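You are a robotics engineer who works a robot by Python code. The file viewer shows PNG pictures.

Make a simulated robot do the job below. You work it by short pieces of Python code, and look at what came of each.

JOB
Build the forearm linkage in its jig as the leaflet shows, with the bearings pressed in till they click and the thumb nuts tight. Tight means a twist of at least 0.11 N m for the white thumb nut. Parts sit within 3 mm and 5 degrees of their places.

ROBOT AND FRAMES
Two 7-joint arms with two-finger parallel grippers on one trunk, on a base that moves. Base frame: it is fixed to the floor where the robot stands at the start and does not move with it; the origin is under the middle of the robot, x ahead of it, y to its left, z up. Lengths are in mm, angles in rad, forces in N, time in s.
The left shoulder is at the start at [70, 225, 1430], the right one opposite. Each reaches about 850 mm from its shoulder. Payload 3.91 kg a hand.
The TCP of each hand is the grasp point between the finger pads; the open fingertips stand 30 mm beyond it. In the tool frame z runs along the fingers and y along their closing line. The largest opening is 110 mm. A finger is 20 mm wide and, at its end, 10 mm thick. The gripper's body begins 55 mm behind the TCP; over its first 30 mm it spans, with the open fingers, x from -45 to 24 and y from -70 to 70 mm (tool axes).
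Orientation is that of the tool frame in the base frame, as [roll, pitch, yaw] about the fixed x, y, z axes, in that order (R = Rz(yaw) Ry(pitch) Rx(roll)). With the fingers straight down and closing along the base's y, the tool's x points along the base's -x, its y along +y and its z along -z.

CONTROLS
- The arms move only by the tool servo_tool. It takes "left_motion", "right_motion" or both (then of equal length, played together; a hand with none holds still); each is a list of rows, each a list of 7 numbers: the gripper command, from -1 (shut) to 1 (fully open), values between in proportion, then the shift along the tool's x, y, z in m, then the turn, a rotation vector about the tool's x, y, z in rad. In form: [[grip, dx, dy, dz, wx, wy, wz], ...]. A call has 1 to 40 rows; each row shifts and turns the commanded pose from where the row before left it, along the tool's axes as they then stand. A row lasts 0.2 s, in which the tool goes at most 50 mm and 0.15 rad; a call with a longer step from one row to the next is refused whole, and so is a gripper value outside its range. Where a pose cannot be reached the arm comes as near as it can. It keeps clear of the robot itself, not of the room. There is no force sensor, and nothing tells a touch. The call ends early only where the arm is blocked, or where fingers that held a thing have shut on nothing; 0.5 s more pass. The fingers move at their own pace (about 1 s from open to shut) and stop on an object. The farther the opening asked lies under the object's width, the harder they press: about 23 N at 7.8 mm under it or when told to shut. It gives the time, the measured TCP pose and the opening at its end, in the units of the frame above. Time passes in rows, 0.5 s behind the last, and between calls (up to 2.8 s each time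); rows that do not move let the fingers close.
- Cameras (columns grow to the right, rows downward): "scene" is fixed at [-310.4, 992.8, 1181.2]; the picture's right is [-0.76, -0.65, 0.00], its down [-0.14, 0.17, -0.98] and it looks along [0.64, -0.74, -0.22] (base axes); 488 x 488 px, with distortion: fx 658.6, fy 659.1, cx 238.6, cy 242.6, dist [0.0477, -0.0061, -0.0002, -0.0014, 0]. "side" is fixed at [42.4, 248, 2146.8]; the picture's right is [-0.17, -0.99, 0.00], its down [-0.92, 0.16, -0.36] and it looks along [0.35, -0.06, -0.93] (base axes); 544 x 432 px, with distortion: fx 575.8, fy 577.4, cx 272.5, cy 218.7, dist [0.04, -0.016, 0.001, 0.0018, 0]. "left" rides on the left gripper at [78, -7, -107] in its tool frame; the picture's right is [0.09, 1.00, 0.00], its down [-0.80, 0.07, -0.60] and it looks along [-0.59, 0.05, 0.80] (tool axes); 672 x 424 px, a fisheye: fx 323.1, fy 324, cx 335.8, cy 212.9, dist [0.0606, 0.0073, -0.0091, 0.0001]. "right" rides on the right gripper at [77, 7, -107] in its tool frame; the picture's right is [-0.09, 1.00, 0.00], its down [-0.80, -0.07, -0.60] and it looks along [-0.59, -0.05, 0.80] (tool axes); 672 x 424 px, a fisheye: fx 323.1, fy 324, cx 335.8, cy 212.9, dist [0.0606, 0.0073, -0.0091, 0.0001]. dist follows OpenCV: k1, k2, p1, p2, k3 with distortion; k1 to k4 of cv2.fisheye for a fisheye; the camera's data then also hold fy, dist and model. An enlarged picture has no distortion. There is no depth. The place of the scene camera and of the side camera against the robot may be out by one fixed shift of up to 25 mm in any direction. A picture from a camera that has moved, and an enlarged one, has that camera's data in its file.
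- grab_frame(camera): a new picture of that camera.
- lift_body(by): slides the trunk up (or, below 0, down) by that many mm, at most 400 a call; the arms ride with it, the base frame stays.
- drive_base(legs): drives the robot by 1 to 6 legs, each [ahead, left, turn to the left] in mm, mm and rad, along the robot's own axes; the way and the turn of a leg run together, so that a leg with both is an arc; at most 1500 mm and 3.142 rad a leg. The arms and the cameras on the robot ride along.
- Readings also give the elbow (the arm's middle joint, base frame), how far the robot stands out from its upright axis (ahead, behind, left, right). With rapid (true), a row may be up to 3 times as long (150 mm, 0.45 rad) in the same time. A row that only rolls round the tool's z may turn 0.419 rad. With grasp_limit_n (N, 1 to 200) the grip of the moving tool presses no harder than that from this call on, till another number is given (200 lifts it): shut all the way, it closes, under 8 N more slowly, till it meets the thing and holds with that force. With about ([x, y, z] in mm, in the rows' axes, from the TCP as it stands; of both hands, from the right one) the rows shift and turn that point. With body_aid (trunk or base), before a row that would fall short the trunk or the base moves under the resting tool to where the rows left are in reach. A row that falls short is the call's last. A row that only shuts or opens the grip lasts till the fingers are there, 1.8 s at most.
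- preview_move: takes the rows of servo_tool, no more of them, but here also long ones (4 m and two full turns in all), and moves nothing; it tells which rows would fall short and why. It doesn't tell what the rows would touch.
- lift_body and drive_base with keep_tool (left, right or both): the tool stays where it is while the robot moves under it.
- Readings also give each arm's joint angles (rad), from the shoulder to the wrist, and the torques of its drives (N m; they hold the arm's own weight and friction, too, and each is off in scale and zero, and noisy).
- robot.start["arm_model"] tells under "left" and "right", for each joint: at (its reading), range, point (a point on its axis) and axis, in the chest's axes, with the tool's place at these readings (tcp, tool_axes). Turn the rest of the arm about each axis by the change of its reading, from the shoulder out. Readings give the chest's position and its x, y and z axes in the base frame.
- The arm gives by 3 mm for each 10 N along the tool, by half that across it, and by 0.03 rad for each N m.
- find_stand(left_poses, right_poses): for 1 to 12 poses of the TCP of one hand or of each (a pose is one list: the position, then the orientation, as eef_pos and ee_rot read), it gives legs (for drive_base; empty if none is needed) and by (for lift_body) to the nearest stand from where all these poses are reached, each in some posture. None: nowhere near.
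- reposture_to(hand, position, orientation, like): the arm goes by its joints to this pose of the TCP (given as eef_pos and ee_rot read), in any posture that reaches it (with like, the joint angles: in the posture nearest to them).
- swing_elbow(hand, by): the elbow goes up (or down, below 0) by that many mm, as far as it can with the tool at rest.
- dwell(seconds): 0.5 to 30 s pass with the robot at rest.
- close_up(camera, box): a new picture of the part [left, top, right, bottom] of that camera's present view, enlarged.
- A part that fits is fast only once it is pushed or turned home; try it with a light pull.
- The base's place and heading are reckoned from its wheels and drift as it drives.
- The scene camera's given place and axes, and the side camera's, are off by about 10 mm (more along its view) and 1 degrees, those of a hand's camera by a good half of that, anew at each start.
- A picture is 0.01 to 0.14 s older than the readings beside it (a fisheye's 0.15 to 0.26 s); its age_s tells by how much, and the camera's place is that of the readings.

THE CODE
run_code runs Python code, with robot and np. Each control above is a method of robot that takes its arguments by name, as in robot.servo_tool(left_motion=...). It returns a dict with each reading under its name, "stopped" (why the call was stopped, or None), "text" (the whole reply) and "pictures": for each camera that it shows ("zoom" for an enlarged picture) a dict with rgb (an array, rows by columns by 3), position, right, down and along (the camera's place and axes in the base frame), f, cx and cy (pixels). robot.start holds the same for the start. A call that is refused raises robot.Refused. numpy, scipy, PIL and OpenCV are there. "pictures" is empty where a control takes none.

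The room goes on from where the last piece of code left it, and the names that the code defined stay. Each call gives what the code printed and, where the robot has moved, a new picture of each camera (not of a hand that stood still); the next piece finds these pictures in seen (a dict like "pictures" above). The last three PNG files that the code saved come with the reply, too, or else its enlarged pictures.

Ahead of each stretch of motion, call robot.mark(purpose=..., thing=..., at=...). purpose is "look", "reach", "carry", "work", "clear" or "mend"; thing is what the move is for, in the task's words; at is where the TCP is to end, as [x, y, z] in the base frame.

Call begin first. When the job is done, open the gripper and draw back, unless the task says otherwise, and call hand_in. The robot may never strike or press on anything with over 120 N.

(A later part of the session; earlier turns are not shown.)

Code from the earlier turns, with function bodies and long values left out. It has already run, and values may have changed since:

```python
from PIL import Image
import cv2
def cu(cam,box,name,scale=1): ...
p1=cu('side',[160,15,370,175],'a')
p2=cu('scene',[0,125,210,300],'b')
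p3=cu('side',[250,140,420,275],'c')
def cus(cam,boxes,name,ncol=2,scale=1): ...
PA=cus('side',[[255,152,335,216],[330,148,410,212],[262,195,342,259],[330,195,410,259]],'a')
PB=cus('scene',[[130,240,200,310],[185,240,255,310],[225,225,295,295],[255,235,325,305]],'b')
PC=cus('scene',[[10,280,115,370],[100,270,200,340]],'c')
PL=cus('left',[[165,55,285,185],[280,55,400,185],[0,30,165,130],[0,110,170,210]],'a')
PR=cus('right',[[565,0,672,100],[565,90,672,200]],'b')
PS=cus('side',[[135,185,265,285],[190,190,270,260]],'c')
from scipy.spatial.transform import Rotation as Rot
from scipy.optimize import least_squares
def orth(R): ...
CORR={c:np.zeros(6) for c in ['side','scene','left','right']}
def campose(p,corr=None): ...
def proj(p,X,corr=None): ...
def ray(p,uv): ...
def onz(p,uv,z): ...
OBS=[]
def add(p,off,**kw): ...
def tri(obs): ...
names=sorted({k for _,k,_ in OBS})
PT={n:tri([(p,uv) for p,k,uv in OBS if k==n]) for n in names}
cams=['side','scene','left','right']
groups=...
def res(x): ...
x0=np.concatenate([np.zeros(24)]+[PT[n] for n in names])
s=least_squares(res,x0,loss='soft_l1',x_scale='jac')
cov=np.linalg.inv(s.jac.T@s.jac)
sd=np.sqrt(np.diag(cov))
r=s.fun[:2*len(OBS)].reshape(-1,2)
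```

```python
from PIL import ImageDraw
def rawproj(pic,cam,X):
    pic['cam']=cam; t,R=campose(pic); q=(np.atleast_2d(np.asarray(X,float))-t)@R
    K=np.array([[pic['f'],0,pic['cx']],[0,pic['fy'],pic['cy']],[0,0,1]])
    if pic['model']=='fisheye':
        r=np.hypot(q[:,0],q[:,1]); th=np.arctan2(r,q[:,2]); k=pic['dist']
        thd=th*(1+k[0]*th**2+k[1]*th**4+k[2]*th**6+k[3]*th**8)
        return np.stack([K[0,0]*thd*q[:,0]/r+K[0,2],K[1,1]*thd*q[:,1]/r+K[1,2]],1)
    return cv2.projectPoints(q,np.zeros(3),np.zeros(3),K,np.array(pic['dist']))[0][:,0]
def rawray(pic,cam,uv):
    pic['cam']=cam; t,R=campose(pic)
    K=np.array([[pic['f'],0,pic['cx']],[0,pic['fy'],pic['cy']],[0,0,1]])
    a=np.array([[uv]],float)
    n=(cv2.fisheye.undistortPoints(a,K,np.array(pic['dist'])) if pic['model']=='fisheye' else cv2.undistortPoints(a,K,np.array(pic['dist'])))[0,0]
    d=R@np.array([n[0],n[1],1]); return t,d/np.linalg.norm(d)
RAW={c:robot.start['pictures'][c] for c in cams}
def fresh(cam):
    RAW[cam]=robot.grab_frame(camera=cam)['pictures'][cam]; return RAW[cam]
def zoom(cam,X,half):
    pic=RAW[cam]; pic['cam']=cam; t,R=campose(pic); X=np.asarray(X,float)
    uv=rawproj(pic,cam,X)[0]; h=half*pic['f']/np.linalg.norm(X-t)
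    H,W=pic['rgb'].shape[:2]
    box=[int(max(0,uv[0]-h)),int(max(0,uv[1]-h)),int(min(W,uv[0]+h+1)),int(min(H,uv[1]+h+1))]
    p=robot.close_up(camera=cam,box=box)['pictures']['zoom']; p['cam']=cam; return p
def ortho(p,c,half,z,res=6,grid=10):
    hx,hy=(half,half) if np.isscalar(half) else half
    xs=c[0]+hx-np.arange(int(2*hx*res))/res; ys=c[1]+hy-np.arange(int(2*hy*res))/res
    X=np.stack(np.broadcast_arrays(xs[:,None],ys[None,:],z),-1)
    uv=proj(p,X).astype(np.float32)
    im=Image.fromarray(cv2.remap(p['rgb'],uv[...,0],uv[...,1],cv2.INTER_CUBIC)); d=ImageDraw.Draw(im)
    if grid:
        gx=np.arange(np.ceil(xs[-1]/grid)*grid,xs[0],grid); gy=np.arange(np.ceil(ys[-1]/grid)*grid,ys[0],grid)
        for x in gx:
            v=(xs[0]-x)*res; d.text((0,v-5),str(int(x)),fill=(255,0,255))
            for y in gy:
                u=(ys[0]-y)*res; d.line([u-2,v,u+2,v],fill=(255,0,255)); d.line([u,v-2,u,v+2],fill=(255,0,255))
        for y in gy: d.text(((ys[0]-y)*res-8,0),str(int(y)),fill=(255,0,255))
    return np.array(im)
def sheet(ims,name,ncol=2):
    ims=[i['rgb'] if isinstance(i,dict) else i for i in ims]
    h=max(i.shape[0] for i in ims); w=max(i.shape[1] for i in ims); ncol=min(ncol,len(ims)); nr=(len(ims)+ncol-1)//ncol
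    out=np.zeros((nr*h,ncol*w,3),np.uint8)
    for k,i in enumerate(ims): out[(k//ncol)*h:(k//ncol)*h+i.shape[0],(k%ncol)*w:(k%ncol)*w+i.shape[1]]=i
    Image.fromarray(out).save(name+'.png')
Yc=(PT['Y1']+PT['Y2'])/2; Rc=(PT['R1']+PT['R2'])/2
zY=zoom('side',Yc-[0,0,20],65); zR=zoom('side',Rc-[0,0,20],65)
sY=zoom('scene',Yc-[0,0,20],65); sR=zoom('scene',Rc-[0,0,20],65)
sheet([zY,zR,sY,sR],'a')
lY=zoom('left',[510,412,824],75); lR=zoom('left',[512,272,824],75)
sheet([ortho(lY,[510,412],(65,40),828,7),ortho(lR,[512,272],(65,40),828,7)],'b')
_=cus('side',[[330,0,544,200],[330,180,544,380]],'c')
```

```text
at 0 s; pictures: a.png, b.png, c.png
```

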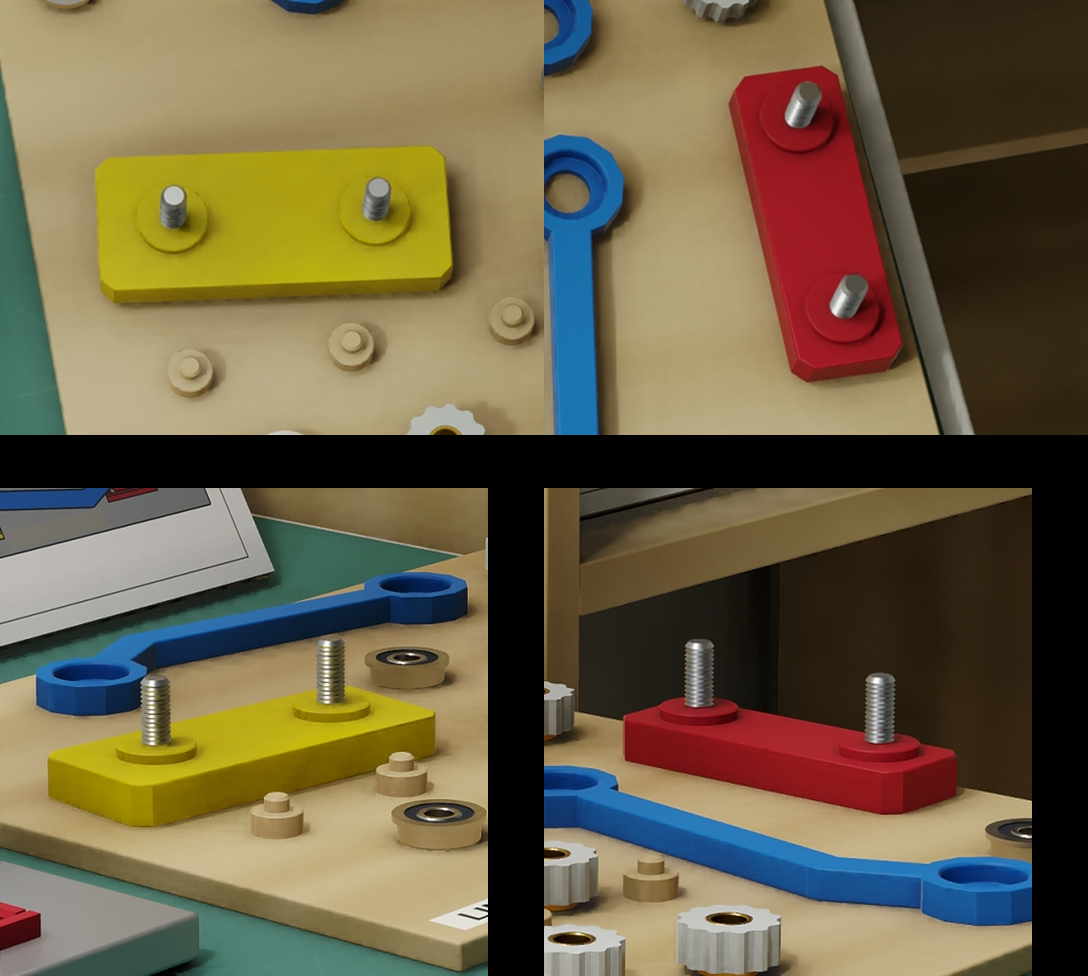

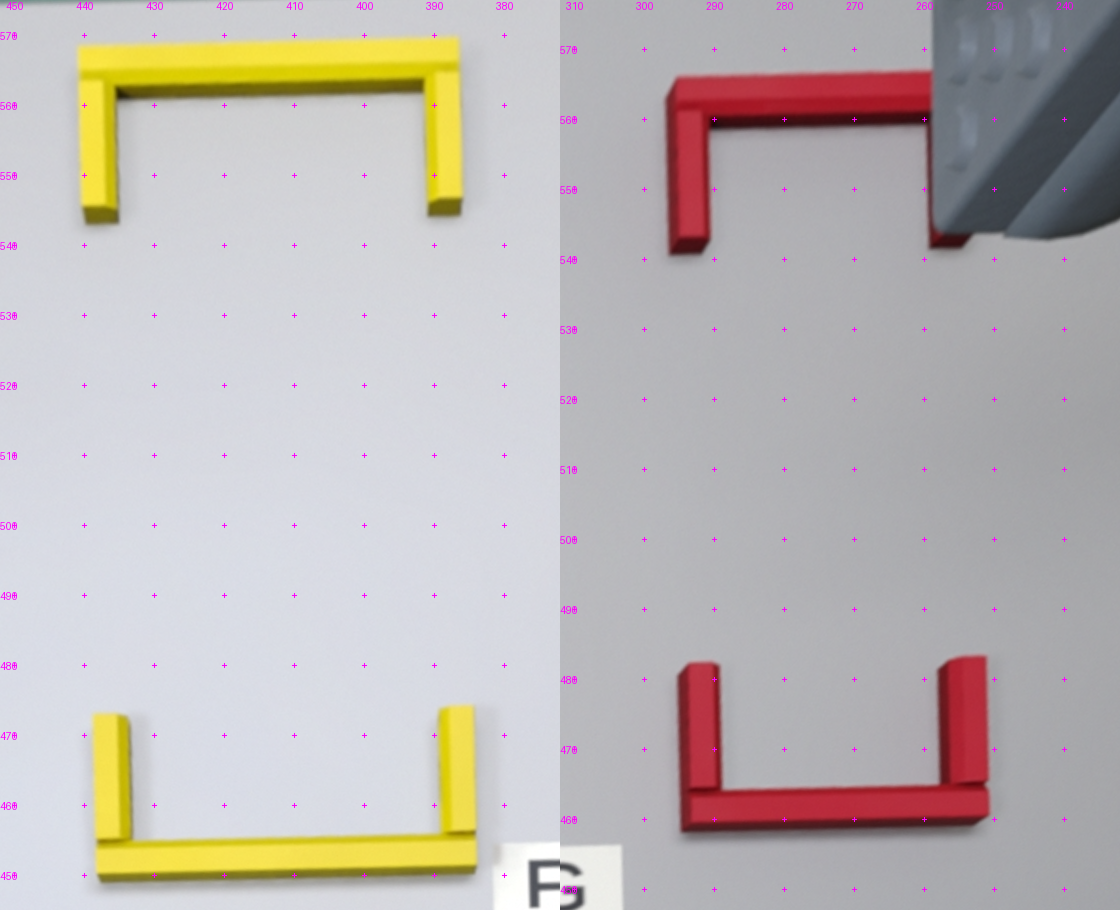

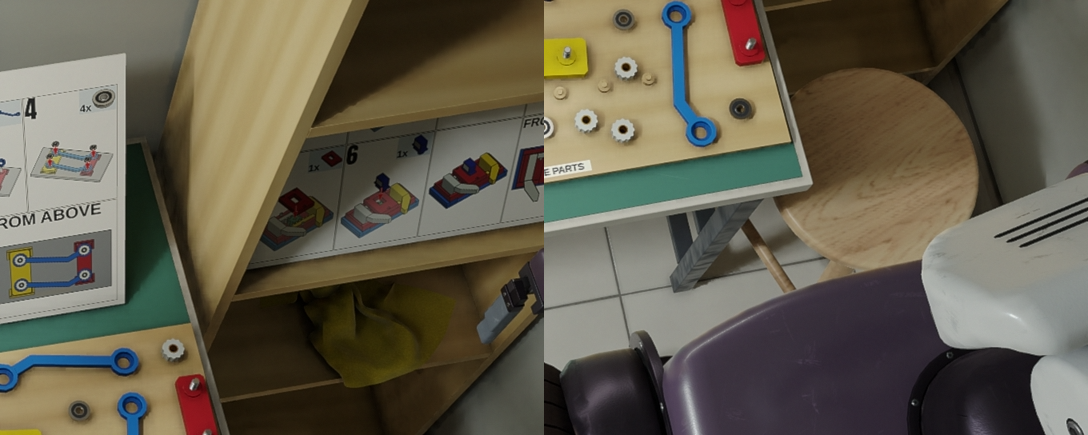

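```python
def zat(p,uv,xy):
    t,d=ray(p,uv); s=((np.asarray(xy[:2])-t[:2])@d[:2])/(d[:2]@d[:2]); return t+s*d
print('Y1 stud top',zat(sY,(155,677-488),PT['Y1']),'boss top L,R',zat(sY,(116,745-488),PT['Y1']),zat(sY,(197,745-488),PT['Y1']))
print('R1',zat(sR,(699-544,642-488),PT['R1']),zat(sR,(659-544,706-488),PT['R1']),zat(sR,(739-544,706-488),PT['R1']))
c=tri([(zY,(113,291)),(sY,(153,786-488))]); print('Y corner top',c,zat(sY,(153,826-488),c))
c=tri([(zR,(810-544,367)),(sR,(903-544,772-488))]); print('R corner top',c,zat(sR,(903-544,813-488),c))
print('B3 ',zat(sY,(391,813-488),PT['B3']),zat(sY,(484,813-488),PT['B3']),zat(sY,(396,838-488),PT['B3']),zat(sY,(480,838-488),PT['B3']))
sheet([ortho(zY,Yc,60,827.6,6),ortho(zR,Rc,60,827.6,6)],'a')
zs=[zoom('side',PT[n],50) for n in ['B3','N3','L2s','L2k']]
sheet([ortho(z,PT[n],22,PT[n][2],12,5) for z,n in zip(zs,['B3','N3','L2s','L2k'])],'b')
for q in _: q['cam']='side'
print('table corner',onz(_[1],(812-544,184),807), onz(_[1],(0,226),807))
print('leaflet bottom right',onz(_[0],(125,303),808))
def rtri(l):
    A=np.zeros((3,3));b=np.zeros(3)
    for cam,uv in l:
        t,d=rawray(RAW[cam],cam,uv);M=np.eye(3)-np.outer(d,d);A+=M;b+=M@t
    return np.linalg.solve(A,b)
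print('leaflet top right',rtri([('side',(355,25)),('scene',(154,134))]))
print('shelf board1 front left',rtri([('side',(404,139)),('scene',(245,228))]))
print('shelf board2 front left',rtri([('side',(438,60)),('scene',(245,95))]))
print('shelf board1 front right',rtri([('right',(222,232)),('scene',(340,207))]))
print('stool',rtri([('side',(451,256)),('scene',(358,386))]))
print('leg foot',onz(_[1],(672-544,290),0),onz(_[1],(692-544,288),0))
for z in (150,250,350): print('base corner',z,onz(PR[0],(290,255),z),onz(PR[0],(165,350),z),onz(PR[0],(430,50),z),onz(PR[0],(85,365),z))
for uv in [(350,440),(487,487)]:
    t,d=rawray(RAW['scene'],'scene',uv); print('wall',t-d*t[2]/d[2])
```

```text
Y1 stud top [535.83 134.83 849.75] boss top L,R [543.35 142.39 831.14] [527.97 127.21 830.72]
R1 [ 568.29 -129.12  849.35] [ 576.69 -122.42  831.28] [ 559.48 -135.91  831.54]
Y corner top [516.16 156.12 828.03] [516.25 156.21 817.11]
R corner top [ 490.28 -116.23  828.26] [ 489.67 -116.66  817.07]
B3  [463.02 122.16 823.34] [444.78 106.24 823.29] [462.07 121.29 816.54] [445.57 106.91 816.5 ]
table corner [ 347.89 -166.62  807.  ] [348.4  129.26 807.  ]
leaflet bottom right [695.89 -81.84 808.  ]
leaflet top right [ 843.44  -77.21 1071.09]
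shelf board1 front left [ 657.04 -191.35  853.98]
shelf board2 front left [ 667.07 -195.11 1161.25]
shelf board1 front right [ 646.4  -587.62  855.88]
stool [ 440.34 -376.01  450.73]
leg foot [ 386.77 -135.69    0.  ] [ 384.68 -169.98    0.  ]
base corner 150 [156.16 262.33 150.  ] [233.83 115.82 150.  ] [ 12.25 344.98 150.  ] [238.41  -8.38 150.  ]
base corner 250 [184.84 190.64 250.  ] [254.54  59.14 250.  ] [ 55.67 264.83 250.  ] [258.65 -52.33 250.  ]
base corner 350 [213.51 118.95 350.  ] [275.26   2.47 350.  ] [ 99.09 184.67 350.  ] [278.9  -96.28 350.  ]
wall [ 717.43 -837.96    0.  ]
wall [ 263.62 -871.99    0.  ]
at 0 s; pictures: a.png, b.png
```

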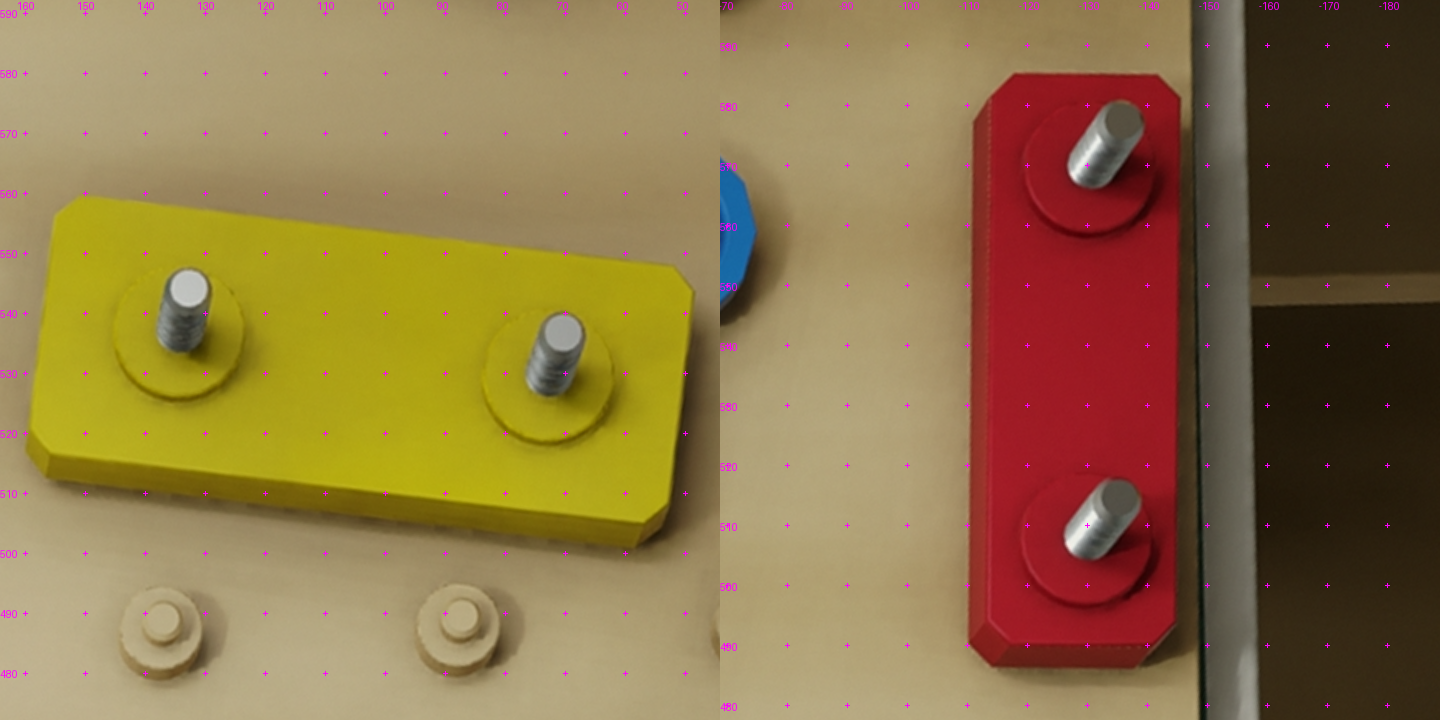

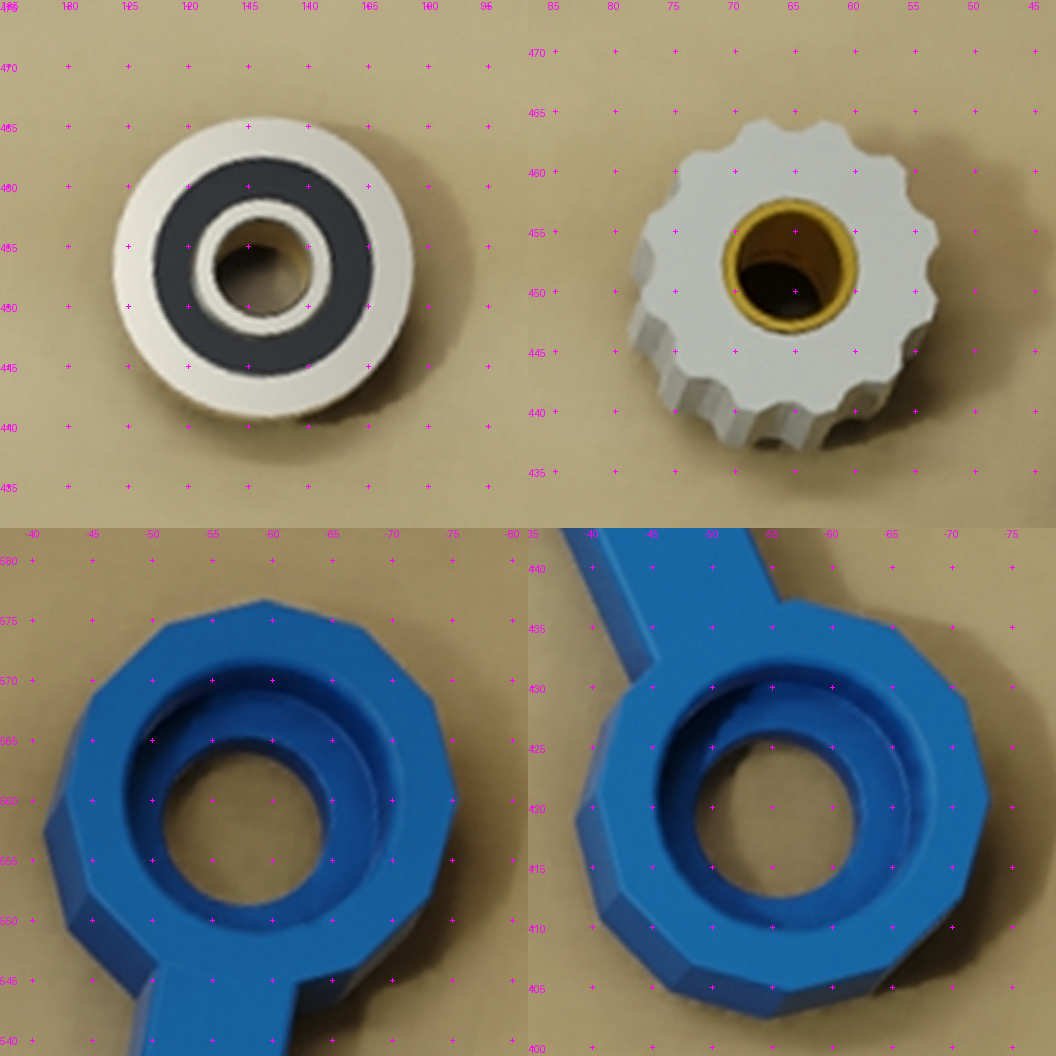

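```python
def Rdown(yaw):
    return Rot.from_euler('z',yaw).as_matrix()@np.diag([-1.,1,-1])
def eul(R): return Rot.from_matrix(R).as_euler('xyz')
KP=[(532,104,848,-1.69),(538,-129,848,0),(620,-119,848,0),(626,153,848,0),(435,28,848,0),(620,0,848,-1.57),(540,413,880,0),(480,412,880,0),(543,273,880,0),(620,-119,920,0)]
r=robot.find_stand(left_poses=[[x,y,z]+list(eul(Rdown(a))) for x,y,z,a in KP]); print(r['text'])
AM=robot.start['arm_model']['left']
def fk(q):
    R=np.eye(3);t=np.zeros(3);pts=[]
    for i in range(7):
        p=np.array(AM['point'][i]);a=np.array(AM['axis'][i]);a=a/np.linalg.norm(a)
        pts.append(R@p+t)
        Ri=Rot.from_rotvec(a*(q[i]-AM['at'][i])).as_matrix()
        t=t+R@(p-Ri@p);R=R@Ri
    return R@np.array(AM['tcp'])+t,R@np.array(AM['tool_axes']).T,np.array(pts)
lo,hi=np.array(AM['range']).T
def ik(p,R,chest,q0,w=0.3):
    def f(q):
        t,Rq,_=fk(q); return np.concatenate([t+chest-p,300*Rot.from_matrix(Rq@R.T).as_rotvec(),w*(q-q0)[:6]])
    s=least_squares(f,np.clip(q0,lo+.01,hi-.01),bounds=(lo,hi)); return s.x,np.linalg.norm(s.fun[:6])
for ch in [(56,-50,1430),(56,-50,1330),(56,-50,1280),(56,-50,1230),(56,-90,1300),(106,0,1280)]:
    print(ch)
    for x,y,z,a in KP:
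        q,e=ik(np.array([x,y,z]),Rdown(a),np.array(ch),np.array(AM['at']))
        print('  ',(x,y,z),q,round(e,1),fk(q)[2][3]+ch)
_=cus('scene',[[280,330,440,488]],'a'); _=cus('right',[[250,0,560,130]],'b')
```

```text
legs: [[75.0, 0.0, 0.0], [0.0, 0.0, -0.262]]
by: -300.0
(56, -50, 1430)
   (532, 104, 848) [-1.15  2.57  0.31  1.92 -0.33  0.02  1.02] 195.2 [ 360.88  332.55 1517.9 ]
   (538, -129, 848) [-1.15  2.57  0.58  2.05 -0.41 -0.02  2.87] 314.9 [ 362.32  328.53 1521.05]
   (620, -119, 848) [-1.15  2.57  0.59  1.95 -0.41  0.03  2.82] 331.9 [ 362.36  328.39 1521.19]
   (626, 153, 848) [-1.15  2.57  0.3   1.75 -0.32  0.12  2.65] 211.7 [ 360.78  332.77 1517.76]
   (435, 28, 848) [-1.15  2.57  0.36  2.12 -0.35 -0.1   2.8 ] 209.2 [ 361.18  331.83 1518.36]
   (620, 0, 848) [-1.15  2.57  0.47  1.88 -0.39  0.06  1.18] 269.1 [ 361.86  330.05 1519.69]
   (540, 413, 880) [-1.15  2.38 -0.01  1.58 -0.21  0.23  2.36] 119.8 [ 326.47  381.67 1501.39]
   (480, 412, 880) [-1.15  2.26 -0.01  1.65 -0.25  0.15  2.25] 95.9 [ 302.52  406.03 1490.63]
   (543, 273, 880) [-1.15  2.57  0.1   1.74 -0.24  0.14  2.59] 125.2 [ 359.17  336.04 1516.18]
   (620, -119, 920) [-1.15  2.57  0.68  1.93 -0.49  0.06  2.84] 286.0 [ 362.65  327.16 1522.5 ]
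(56, -50, 1330)
   (532, 104, 848) [-1.15  2.57  0.45  1.9  -0.5   0.07  1.05] 116.7 [ 361.75  330.35 1419.45]
   (538, -129, 848) [-1.15  2.57  0.72  2.04 -0.54  0.02  2.92] 251.2 [ 362.74  326.64 1423.12]
   (620, -119, 848) [-1.15  2.57  0.72  1.92 -0.52  0.08  2.85] 269.7 [ 362.74  326.65 1423.1 ]
   (626, 153, 848) [-1.15  2.57  0.42  1.7  -0.47  0.19  2.64] 135.6 [ 361.58  330.82 1419.09]
   (435, 28, 848) [-1.15  2.57  0.52  2.13 -0.52 -0.07  2.89] 133.3 [ 362.06  329.42 1420.23]
   (620, 0, 848) [-1.15  2.57  0.61  1.85 -0.52  0.11  1.2 ] 200.8 [ 362.43  328.12 1421.46]
   (540, 413, 880) [-1.15  2.5  -0.03  1.48 -0.22  0.39  2.44] 35.1 [ 346.92  355.36 1410.58]
   (480, 412, 880) [-1.15  2.41 -0.02  1.57 -0.26  0.31  2.36] 8.2 [ 331.25  376.06 1403.54]
   (543, 273, 880) [-1.15  2.57  0.22  1.67 -0.4   0.24  2.58] 39.9 [ 360.2   334.03 1417.07]
   (620, -119, 920) [-1.15  2.57  0.83  1.9  -0.63  0.12  2.87] 232.3 [ 362.89  325.29 1424.92]
(56, -50, 1280)
   (532, 104, 848) [-1.15  2.57  0.55  1.89 -0.61  0.1   1.07] 82.2 [ 362.21  328.92 1370.68]
   (538, -129, 848) [-1.15  2.57  0.8   2.04 -0.62  0.06  2.95] 223.9 [ 362.87  325.61 1374.46]
   (620, -119, 848) [-1.15  2.57  0.8   1.91 -0.6   0.1   2.87] 243.0 [ 362.86  325.71 1374.32]
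   (626, 153, 848) [-1.15  2.57  0.51  1.67 -0.57  0.23  2.63] 102.3 [ 362.02  329.55 1370.11]
   (435, 28, 848) [-1.15  2.57  0.63  2.14 -0.64 -0.04  2.94] 100.3 [ 362.49  327.88 1371.72]
   (620, 0, 848) [-1.15  2.57  0.69  1.83 -0.61  0.14  1.21] 171.4 [ 362.68  327.   1372.68]
   (540, 413, 880) [-1.15  2.41  0.15  1.4  -0.47  0.46  2.28] 0.0 [ 333.96  372.64 1355.  ]
   (480, 412, 880) [-1.07  2.1   0.31  1.59 -0.75  0.23  2.06] 0.0 [ 268.03  429.38 1340.54]
   (543, 273, 880) [-1.15  2.57  0.32  1.62 -0.55  0.31  2.55] 2.3 [ 360.93  332.43 1367.97]
   (620, -119, 920) [-1.15  2.57  0.92  1.89 -0.72  0.15  2.88] 210.8 [ 362.89  324.33 1376.42]
(56, -50, 1230)
   (532, 104, 848) [-1.15  2.57  0.67  1.87 -0.76  0.15  1.08] 52.1 [ 362.62  327.3  1322.34]
   (538, -129, 848) [-1.15  2.57  0.9   2.03 -0.71  0.09  2.98] 200.2 [ 362.9   324.56 1326.04]
   (620, -119, 848) [-1.15  2.57  0.88  1.89 -0.68  0.14  2.88] 219.8 [ 362.91  324.75 1325.74]
   (626, 153, 848) [-1.15  2.57  0.61  1.63 -0.71  0.28  2.6 ] 73.6 [ 362.44  328.1  1321.48]
   (435, 28, 848) [-1.15  2.57  0.76  2.15 -0.78  0.    3.  ] 71.6 [ 362.81  326.18 1323.69]
   (620, 0, 848) [-1.15  2.57  0.79  1.81 -0.72  0.17  1.21] 146.0 [ 362.85  325.82 1324.17]
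   (540, 413, 880) [-1.06  2.24  0.37  1.44 -0.83  0.4   2.07] 0.0 [ 296.9   404.9  1308.93]
   (480, 412, 880) [-0.87  2.06  0.27  1.66 -0.89  0.25  2.03] 0.0 [ 244.08  436.58 1310.29]
   (543, 273, 880) [-1.08  2.43  0.49  1.66 -0.8   0.3   2.43] 0.0 [ 333.86  364.22 1324.65]
   (620, -119, 920) [-1.15  2.57  1.02  1.87 -0.82  0.19  2.89] 193.4 [ 362.78  323.42 1328.11]
(56, -90, 1300)
   (532, 104, 848) [-1.15  2.57  0.45  1.85 -0.54  0.11  1.02] 77.4 [ 361.72  290.43 1389.39]
   (538, -129, 848) [-1.15  2.57  0.73  2.02 -0.59  0.05  2.91] 208.0 [ 362.77  286.45 1393.34]
   (620, -119, 848) [-1.15  2.57  0.73  1.89 -0.57  0.1   2.83] 228.3 [ 362.76  286.5  1393.29]
   (626, 153, 848) [-1.15  2.57  0.41  1.64 -0.5   0.25  2.6 ] 101.9 [ 361.52  290.99 1388.96]
   (435, 28, 848) [-1.15  2.57  0.52  2.11 -0.58 -0.06  2.88] 89.8 [ 362.08  289.35 1390.29]
   (620, 0, 848) [-1.15  2.57  0.61  1.8  -0.57  0.14  1.17] 161.8 [ 362.45  288.04 1391.55]
   (540, 413, 880) [-1.15  2.46 -0.05  1.37 -0.24  0.5   2.37] 17.4 [ 340.18  324.71 1377.57]
   (480, 412, 880) [-1.15  2.11  0.29  1.46 -0.67  0.3   2.  ] 0.0 [ 273.84  388.48 1348.63]
   (543, 273, 880) [-1.15  2.57  0.18  1.58 -0.41  0.34  2.53] 10.5 [ 359.89  294.66 1386.76]
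   (620, -119, 920) [-1.15  2.57  0.86  1.87 -0.7   0.15  2.85] 193.0 [ 362.9   285.02 1395.32]
(106, 0, 1280)
   (532, 104, 848) [-1.15  2.57  0.61  2.03 -0.64  0.02  1.17] 94.0 [ 412.42  378.15 1371.43]
   (538, -129, 848) [-1.15  2.57  0.84  2.13 -0.6   0.03  3.  ] 248.3 [ 412.89  375.24 1374.98]
   (620, -119, 848) [-1.15  2.57  0.84  2.01 -0.6   0.07  2.94] 260.1 [ 412.89  375.26 1374.96]
   (626, 153, 848) [-1.15  2.57  0.56  1.81 -0.61  0.15  2.72] 99.8 [ 412.27  378.72 1370.87]
   (435, 28, 848) [-1.15  2.57  0.66  2.25 -0.63 -0.09  3.  ] 127.7 [ 412.59  377.42 1372.21]
   (620, 0, 848) [-1.15  2.57  0.74  1.94 -0.62  0.09  1.29] 181.9 [ 412.77  376.42 1373.38]
   (540, 413, 880) [-1.1   2.19  0.36  1.66 -0.74  0.2   2.2 ] 0.0 [ 339.71  464.16 1345.9 ]
   (480, 412, 880) [-0.95  2.02  0.24  1.86 -0.79  0.06  2.15] 0.0 [ 290.68  492.57 1343.86]
   (543, 273, 880) [-1.15  2.52  0.43  1.82 -0.65  0.14  2.63] 0.0 [ 404.22  393.26 1365.87]
   (620, -119, 920) [-1.15  2.57  0.96  1.99 -0.71  0.12  2.98] 228.5 [ 412.86  373.93 1377.13]
at 0 s; pictures: scene, side, a.png, b.png
```

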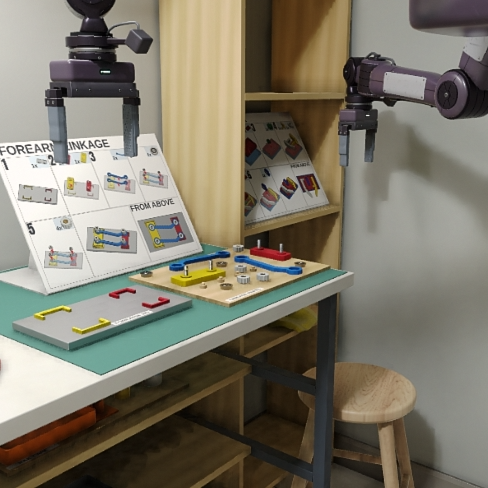

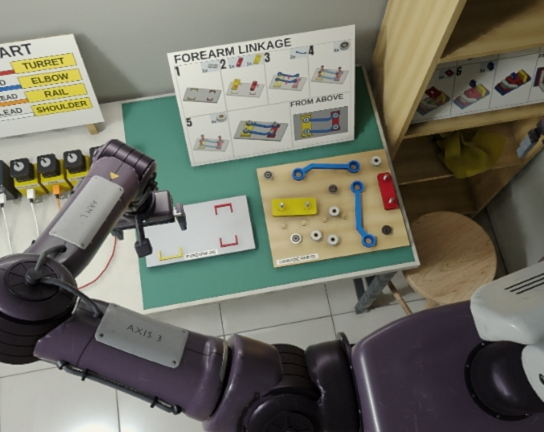

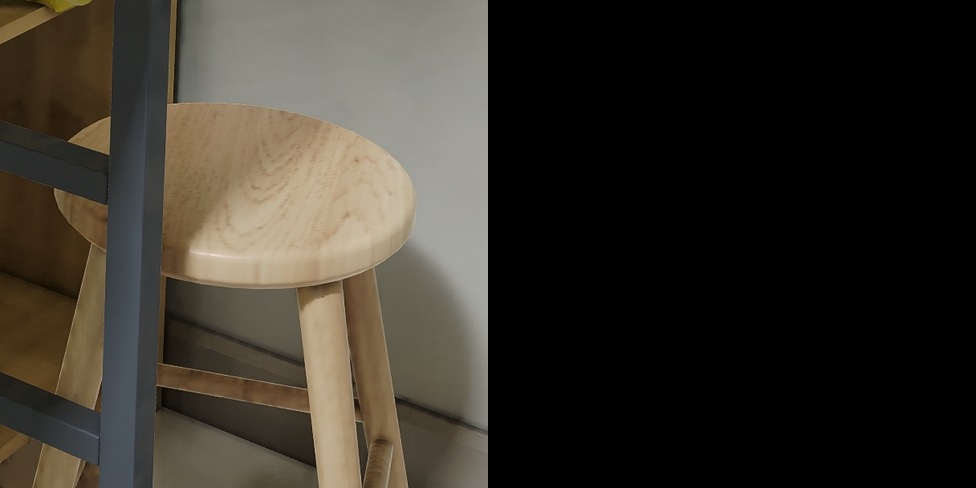

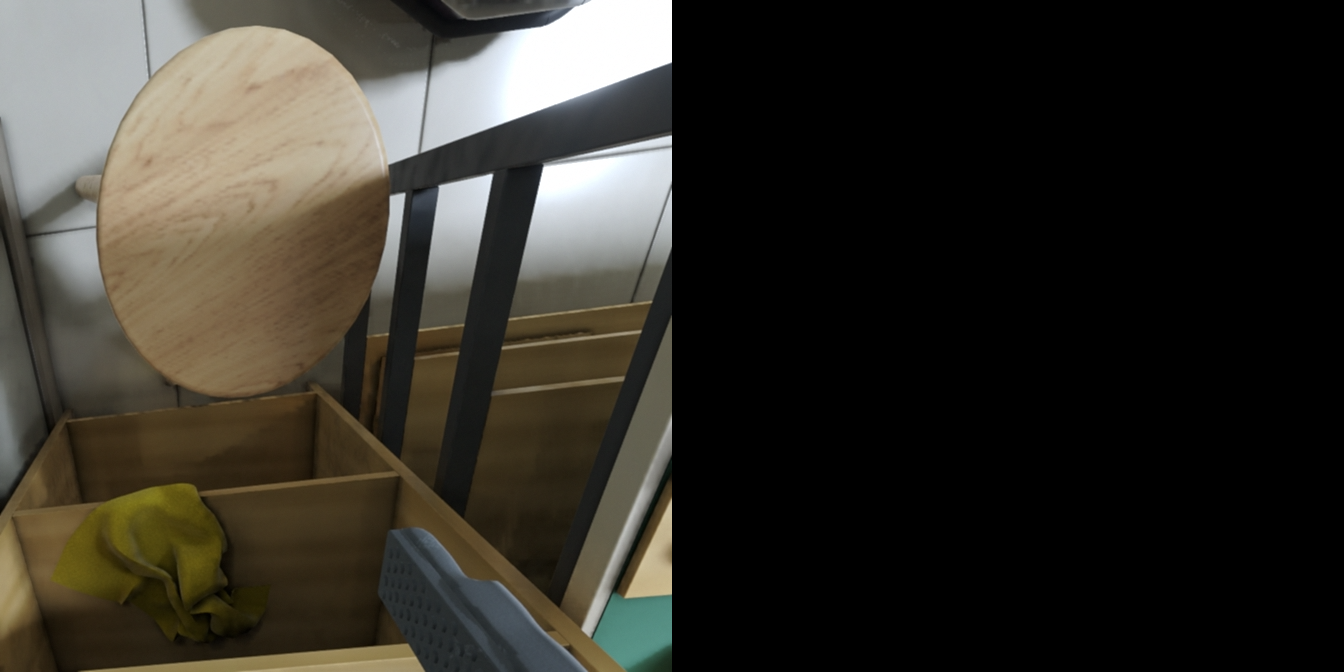

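```python
AM=robot.start['arm_model']['right']
lo,hi=np.array(AM['range']).T
for ch in [(6,350,1280),(6,350,1230),(56,350,1280),(56,350,1230),(56,380,1250),(56,380,1180)]:
    print(ch)
    for x,y,z,a in KP:
        q,e=ik(np.array([x,y,z]),Rdown(0),np.array(ch),np.array(AM['at']))
        print('  ',(x,y,z),q,round(e,1),fk(q)[2][3]+ch)
for uv in [(660,65),(600,30),(590,245),(545,240),(408,235),(445,238),(520,75),(600,275),(545,145)]:
    t,d=rawray(RAW['left'],'left',uv); print(uv,t+d*(806-t[2])/d[2])
_=cus('left',[[380,0,672,300]],'a'); _=cus('side',[[0,20,140,260]],'b');_=cus('right',[[440,0,660,80]],'c')
```

```text
(6, 350, 1280)
   (532, 104, 848) [ 0.28  0.02  0.01  1.45  0.11 -1.74 -0.12] 0.0 [174.28 117.43 998.23]
   (538, -129, 848) [ 0.49  0.24  0.4   1.1   0.17 -1.64 -0.64] 0.0 [ 222.86   44.27 1033.77]
   (620, -119, 848) [ 0.86  0.31  0.27  0.52  0.08 -1.42 -0.49] 0.0 [ 298.61   27.08 1110.2 ]
   (626, 153, 848) [ 0.64 -0.04 -0.05  0.94  0.1  -1.59 -0.03] 0.0 [ 266.42  136.76 1052.55]
   (435, 28, 848) [-0.01  0.04  0.2   1.78  0.17 -1.79 -0.37] 0.0 [ 89.33 109.05 980.67]
   (620, 0, 848) [ 0.66  0.13  0.16  0.89  0.12 -1.57 -0.33] 0.0 [ 270.12   82.51 1059.35]
   (540, 413, 880) [ 0.55 -0.31 -0.47  1.06  0.01 -1.69  0.54] 0.0 [ 233.47  224.52 1048.36]
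   (480, 412, 880) [ 0.36 -0.25 -0.56  1.34 -0.04 -1.78  0.64] 0.0 [ 187.91  207.72 1016.4 ]
   (543, 273, 880) [ 0.39 -0.12 -0.29  1.37  0.02 -1.78  0.29] 0.0 [ 203.49  165.61 1013.84]
   (620, -119, 920) [ 0.82  0.31  0.26  0.79  0.11 -1.65 -0.51] 0.0 [ 291.77   28.93 1100.4 ]
(6, 350, 1230)
   (532, 104, 848) [ 0.31  0.03  0.01  1.55  0.09 -1.87 -0.11] 0.0 [182.45 114.63 951.45]
   (538, -129, 848) [ 0.49  0.26  0.38  1.21  0.18 -1.77 -0.63] 0.0 [224.14  38.75 986.43]
   (620, -119, 848) [ 0.82  0.3   0.27  0.73  0.11 -1.59 -0.51] 0.0 [ 292.1    29.53 1050.5 ]
   (626, 153, 848) [ 0.65 -0.03 -0.06  1.07  0.08 -1.72 -0.01] 0.0 [ 267.77  134.67 1003.61]
   (435, 28, 848) [ 0.03  0.06  0.2   1.88  0.16 -1.93 -0.35] 0.0 [ 99.17 101.58 931.93]
   (620, 0, 848) [ 0.66  0.14  0.15  1.02  0.12 -1.71 -0.32] 0.0 [ 270.     79.98 1009.74]
   (540, 413, 880) [ 0.57 -0.32 -0.45  1.17 -0.03 -1.81  0.57] 0.0 [ 238.11  227.71 1003.12]
   (480, 412, 880) [ 0.38 -0.27 -0.54  1.43 -0.06 -1.9   0.65] 0.0 [194.78 214.73 971.91]
   (543, 273, 880) [ 0.43 -0.13 -0.28  1.46  0.   -1.91  0.3 ] 0.0 [212.89 168.84 969.28]
   (620, -119, 920) [ 0.84  0.32  0.24  0.89  0.11 -1.78 -0.51] 0.0 [ 294.64   25.64 1055.81]
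(56, 350, 1280)
   (532, 104, 848) [ 0.12  0.03  0.01  1.65  0.11 -1.78 -0.13] 0.0 [176.01 116.6  984.95]
   (538, -129, 848) [ 0.32  0.2   0.46  1.32  0.21 -1.71 -0.71] 0.0 [ 230.96   55.22 1009.36]
   (620, -119, 848) [ 0.59  0.26  0.35  0.94  0.15 -1.59 -0.58] 0.0 [ 298.25   41.64 1052.32]
   (626, 153, 848) [ 0.44 -0.02 -0.07  1.24  0.09 -1.68 -0.01] 0.0 [ 266.86  132.59 1017.81]
   (435, 28, 848) [-0.16  0.01  0.23  1.94  0.19 -1.79 -0.41] 0.0 [ 91.74 118.34 981.15]
   (620, 0, 848) [ 0.46  0.11  0.19  1.19  0.14 -1.67 -0.36] 0.0 [ 271.17   87.43 1022.75]
   (540, 413, 880) [ 0.39 -0.26 -0.54  1.3  -0.03 -1.76  0.63] 0.0 [ 245.56  210.93 1020.99]
   (480, 412, 880) [ 0.22 -0.19 -0.63  1.53 -0.07 -1.82  0.72] 0.0 [202.39 193.37 999.41]
   (543, 273, 880) [ 0.24 -0.08 -0.33  1.58  0.01 -1.84  0.33] 0.0 [210.46 155.62 995.16]
   (620, -119, 920) [ 0.6   0.28  0.32  1.12  0.16 -1.78 -0.57] 0.0 [ 299.74   35.8  1055.7 ]
(56, 350, 1230)
   (532, 104, 848) [ 0.15  0.04  0.01  1.76  0.1  -1.91 -0.11] 0.0 [186.3  113.3  937.17]
   (538, -129, 848) [ 0.33  0.23  0.44  1.43  0.21 -1.84 -0.69] 0.0 [233.82  46.75 962.85]
   (620, -119, 848) [ 0.59  0.27  0.33  1.07  0.16 -1.72 -0.58] 0.0 [ 298.16   38.19 1003.53]
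   (626, 153, 848) [ 0.46 -0.02 -0.07  1.35  0.07 -1.81  0.01] 0.0 [272.58 131.1  971.03]
   (435, 28, 848) [-0.13  0.03  0.23  2.05  0.17 -1.93 -0.38] 0.0 [101.61 109.69 930.66]
   (620, 0, 848) [ 0.48  0.13  0.17  1.31  0.13 -1.8  -0.34] 0.0 [275.22  82.88 975.85]
   (540, 413, 880) [ 0.41 -0.28 -0.53  1.39 -0.05 -1.89  0.64] 0.0 [252.09 217.4  976.52]
   (480, 412, 880) [ 0.26 -0.22 -0.62  1.61 -0.07 -1.95  0.72] 0.0 [210.54 202.57 954.36]
   (543, 273, 880) [ 0.28 -0.1  -0.32  1.67 -0.   -1.97  0.34] 0.0 [222.39 160.23 949.75]
   (620, -119, 920) [ 0.64  0.3   0.3   1.2   0.15 -1.9  -0.56] 0.0 [ 306.46   29.33 1013.95]
(56, 380, 1250)
   (532, 104, 848) [ 0.14  0.05  0.08  1.71  0.12 -1.86 -0.2 ] 0.0 [182.98 138.87 956.65]
   (538, -129, 848) [ 0.37  0.26  0.49  1.31  0.22 -1.77 -0.76] 0.0 [241.59  67.83 989.06]
   (620, -119, 848) [ 0.64  0.31  0.37  0.93  0.15 -1.64 -0.63] 0.0 [ 305.61   56.14 1034.65]
   (626, 153, 848) [ 0.45  0.01 -0.02  1.31  0.09 -1.76 -0.07] 0.0 [269.07 152.46 988.92]
   (435, 28, 848) [-0.12  0.03  0.31  1.97  0.2  -1.88 -0.49] 0.0 [105.08 140.42 950.42]
   (620, 0, 848) [ 0.49  0.15  0.22  1.22  0.15 -1.74 -0.41] 0.0 [277.86 104.65 998.97]
   (540, 413, 880) [ 0.36 -0.22 -0.5   1.44 -0.04 -1.86  0.58] 0.0 [240.87 230.5  985.55]
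   (480, 412, 880) [ 0.2  -0.16 -0.58  1.66 -0.06 -1.92  0.66] 0.0 [197.2  214.37 965.9 ]
   (543, 273, 880) [ 0.24 -0.06 -0.27  1.67  0.02 -1.92  0.26] 0.0 [211.36 178.63 964.76]
   (620, -119, 920) [ 0.66  0.34  0.34  1.08  0.15 -1.82 -0.62] 0.0 [ 309.38   49.21 1041.28]
(56, 380, 1180)
   (532, 104, 848) [ 0.2   0.03  0.12  1.83  0.   -2.01 -0.12] 9.1 [200.29 144.51 890.62]
   (538, -129, 848) [ 0.4   0.31  0.46  1.43  0.2  -1.94 -0.74] 0.0 [249.33  54.36 927.7 ]
   (620, -119, 848) [ 0.66  0.33  0.34  1.08  0.15 -1.82 -0.62] 0.0 [309.16  49.47 970.95]
   (626, 153, 848) [ 0.5   0.01 -0.02  1.43  0.07 -1.94 -0.05] 0.0 [283.02 150.44 927.37]
   (435, 28, 848) [-0.06 -0.02  0.38  2.11  0.   -2.01 -0.38] 16.2 [122.59 153.41 879.71]
   (620, 0, 848) [ 0.53  0.18  0.21  1.35  0.13 -1.91 -0.39] 0.0 [288.21  97.05 937.41]
   (540, 413, 880) [ 0.43 -0.25 -0.5   1.53 -0.   -2.01  0.55] 7.4 [256.97 238.39 925.95]
   (480, 412, 880) [ 0.25 -0.18 -0.6   1.75 -0.   -2.01  0.62] 24.2 [211.01 219.11 901.04]
   (543, 273, 880) [ 0.29 -0.08 -0.26  1.77  0.   -2.01  0.27] 25.1 [224.24 183.39 899.63]
   (620, -119, 920) [ 0.73  0.37  0.31  1.16  0.13 -1.98 -0.6 ] 0.0 [320.78  39.47 987.66]
(660, 65) [324.49 917.2  806.  ]
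(600, 30) [316.4  765.41 806.  ]
(590, 245) [695.88 967.02 806.  ]
(545, 240) [688.33 835.13 806.  ]
(408, 235) [694.08 555.87 806.  ]
(445, 238) [695.96 623.31 806.  ]
(520, 75) [410.48 655.41 806.  ]
(600, 275) [ 787.15 1072.46  806.  ]
(545, 145) [503.19 737.53 806.  ]
at 0 s; pictures: a.png, b.png, c.png
```

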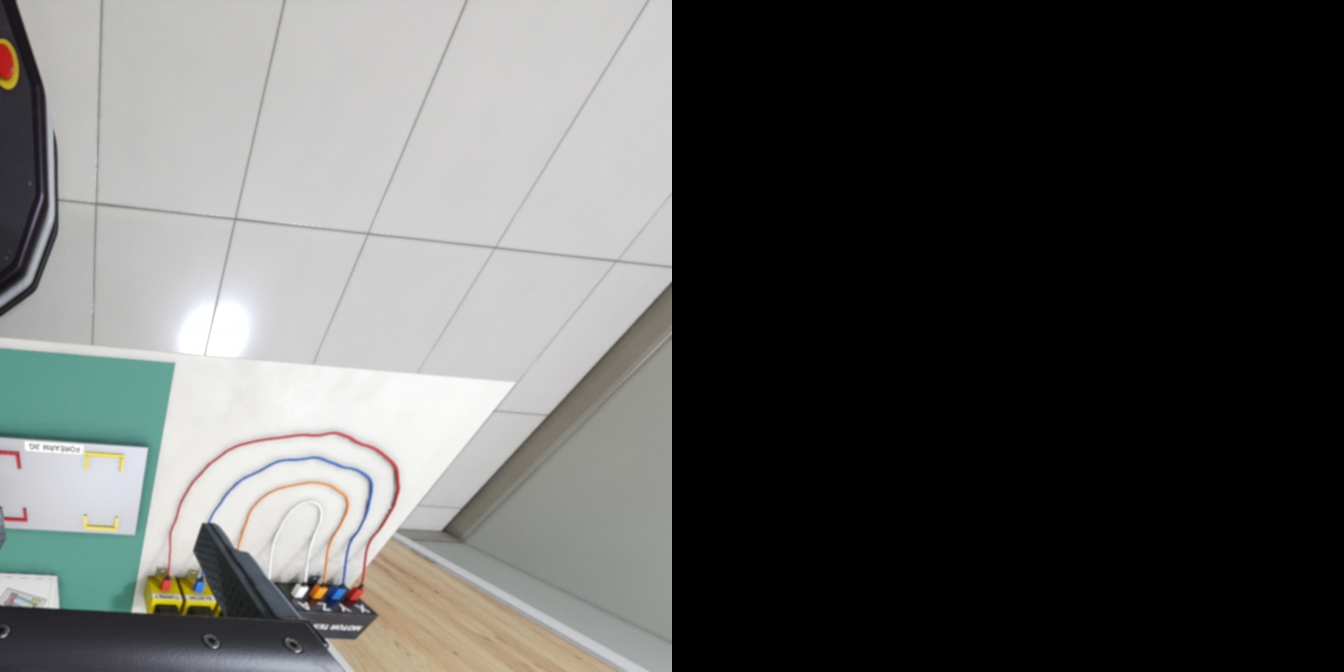

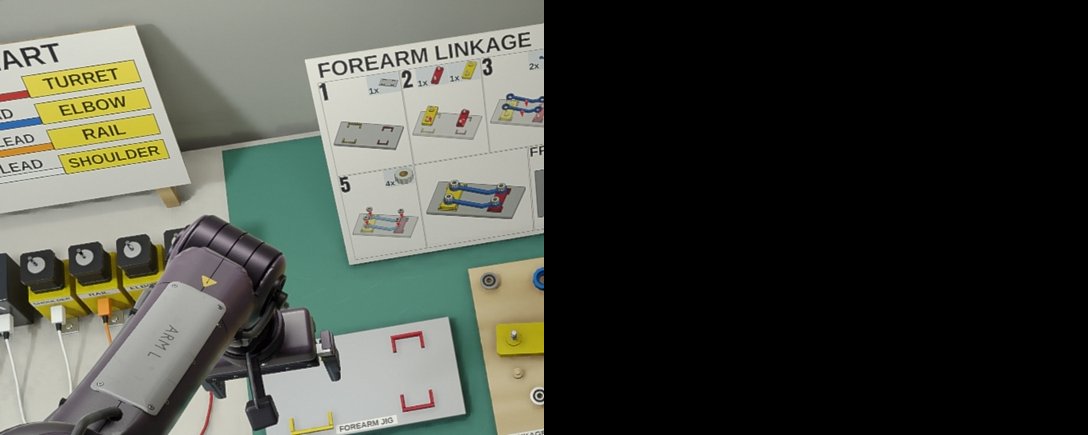

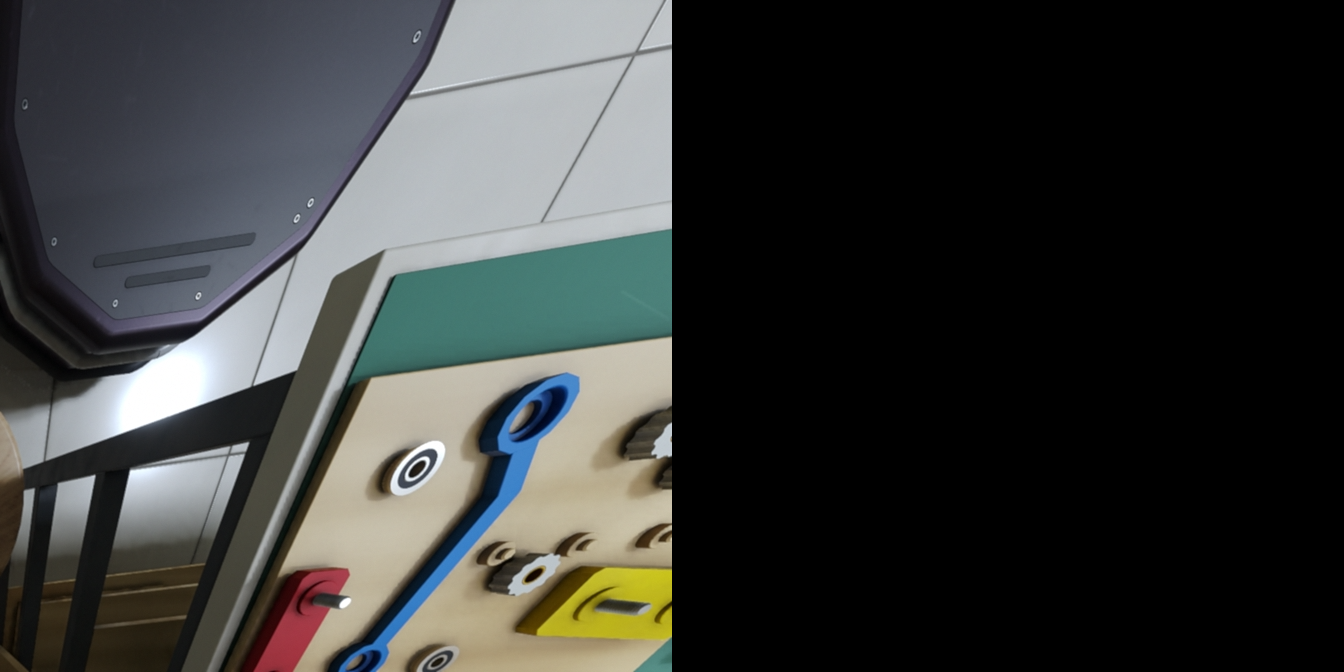

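```python
robot.mark(purpose='reach',thing='red block',at=[563,-74,910])
r=robot.drive_base(legs=[[50,370,0]]); print(r['text'])
fresh('right')
P_hi=[zoom('right',PT[n],70) for n in ['R2','N1','L2k','N3','Y1','L1k','B2']]
r=robot.lift_body(by=-110); print(r['text']); LAST=r
```

```text
t: 3.1
left_eef_pos: [487.6, 779.0, 1101.6]
left_ee_rot: [-3.141, -0.003, -3.139]
left_finger_gap: 109.9
left_joint angles: [-0.817, 2.119, 0.314, 1.792, -0.93, 0.237, 2.18]
left_joint torques: [9.39, 8.91, 6.36, -1.08, -0.09, -0.17, -0.1]
left_elbow: [250.8, 848.3, 1526.0]
right_eef_pos: [565.5, -73.9, 1019.3]
right_ee_rot: [-3.139, -0.003, -3.14]
right_finger_gap: 109.8
right_joint angles: [0.354, 0.19, 0.375, 1.368, 0.195, -1.768, -0.607]
right_joint torques: [12.08, 4.88, 2.92, 8.32, -0.18, -0.01, 0.0]
right_elbow: [241.7, 77.9, 1160.8]
trunk travel left (down, up): [-925.0, 15.0]
robot x, y, heading: [47.5, 368.1, 0.004]
stands out: [566.0, 265.0, 557.0, 513.0]
chest position: [56.7, 370.4, 1430.6]
chest axes: [[1.0, 0.0012, -0.004], [-0.0012, 1.0, -0.0013], [0.004, 0.0013, 1.0]]
Traceback (most recent call last):
  File "code10", line 4, in <module>
    P_hi=[zoom('right',PT[n],70) for n in ['R2','N1','L2k','N3','Y1','L1k','B2']]
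          ~~~~^^^^^^^^^^^^^^^^^^
  File "code6", line 24, in zoom
    p=robot.close_up(camera=cam,box=box)['pictures']['zoom']; p['cam']=cam; return p
      ~~~~~~~~~~~~~~^^^^^^^^^^^^^^^^^^^^
Refused: -4 is not a number from 0 to 424
at 3 s; pictures: scene, right, left, side, 056_zoom.png, 057_zoom.png
```

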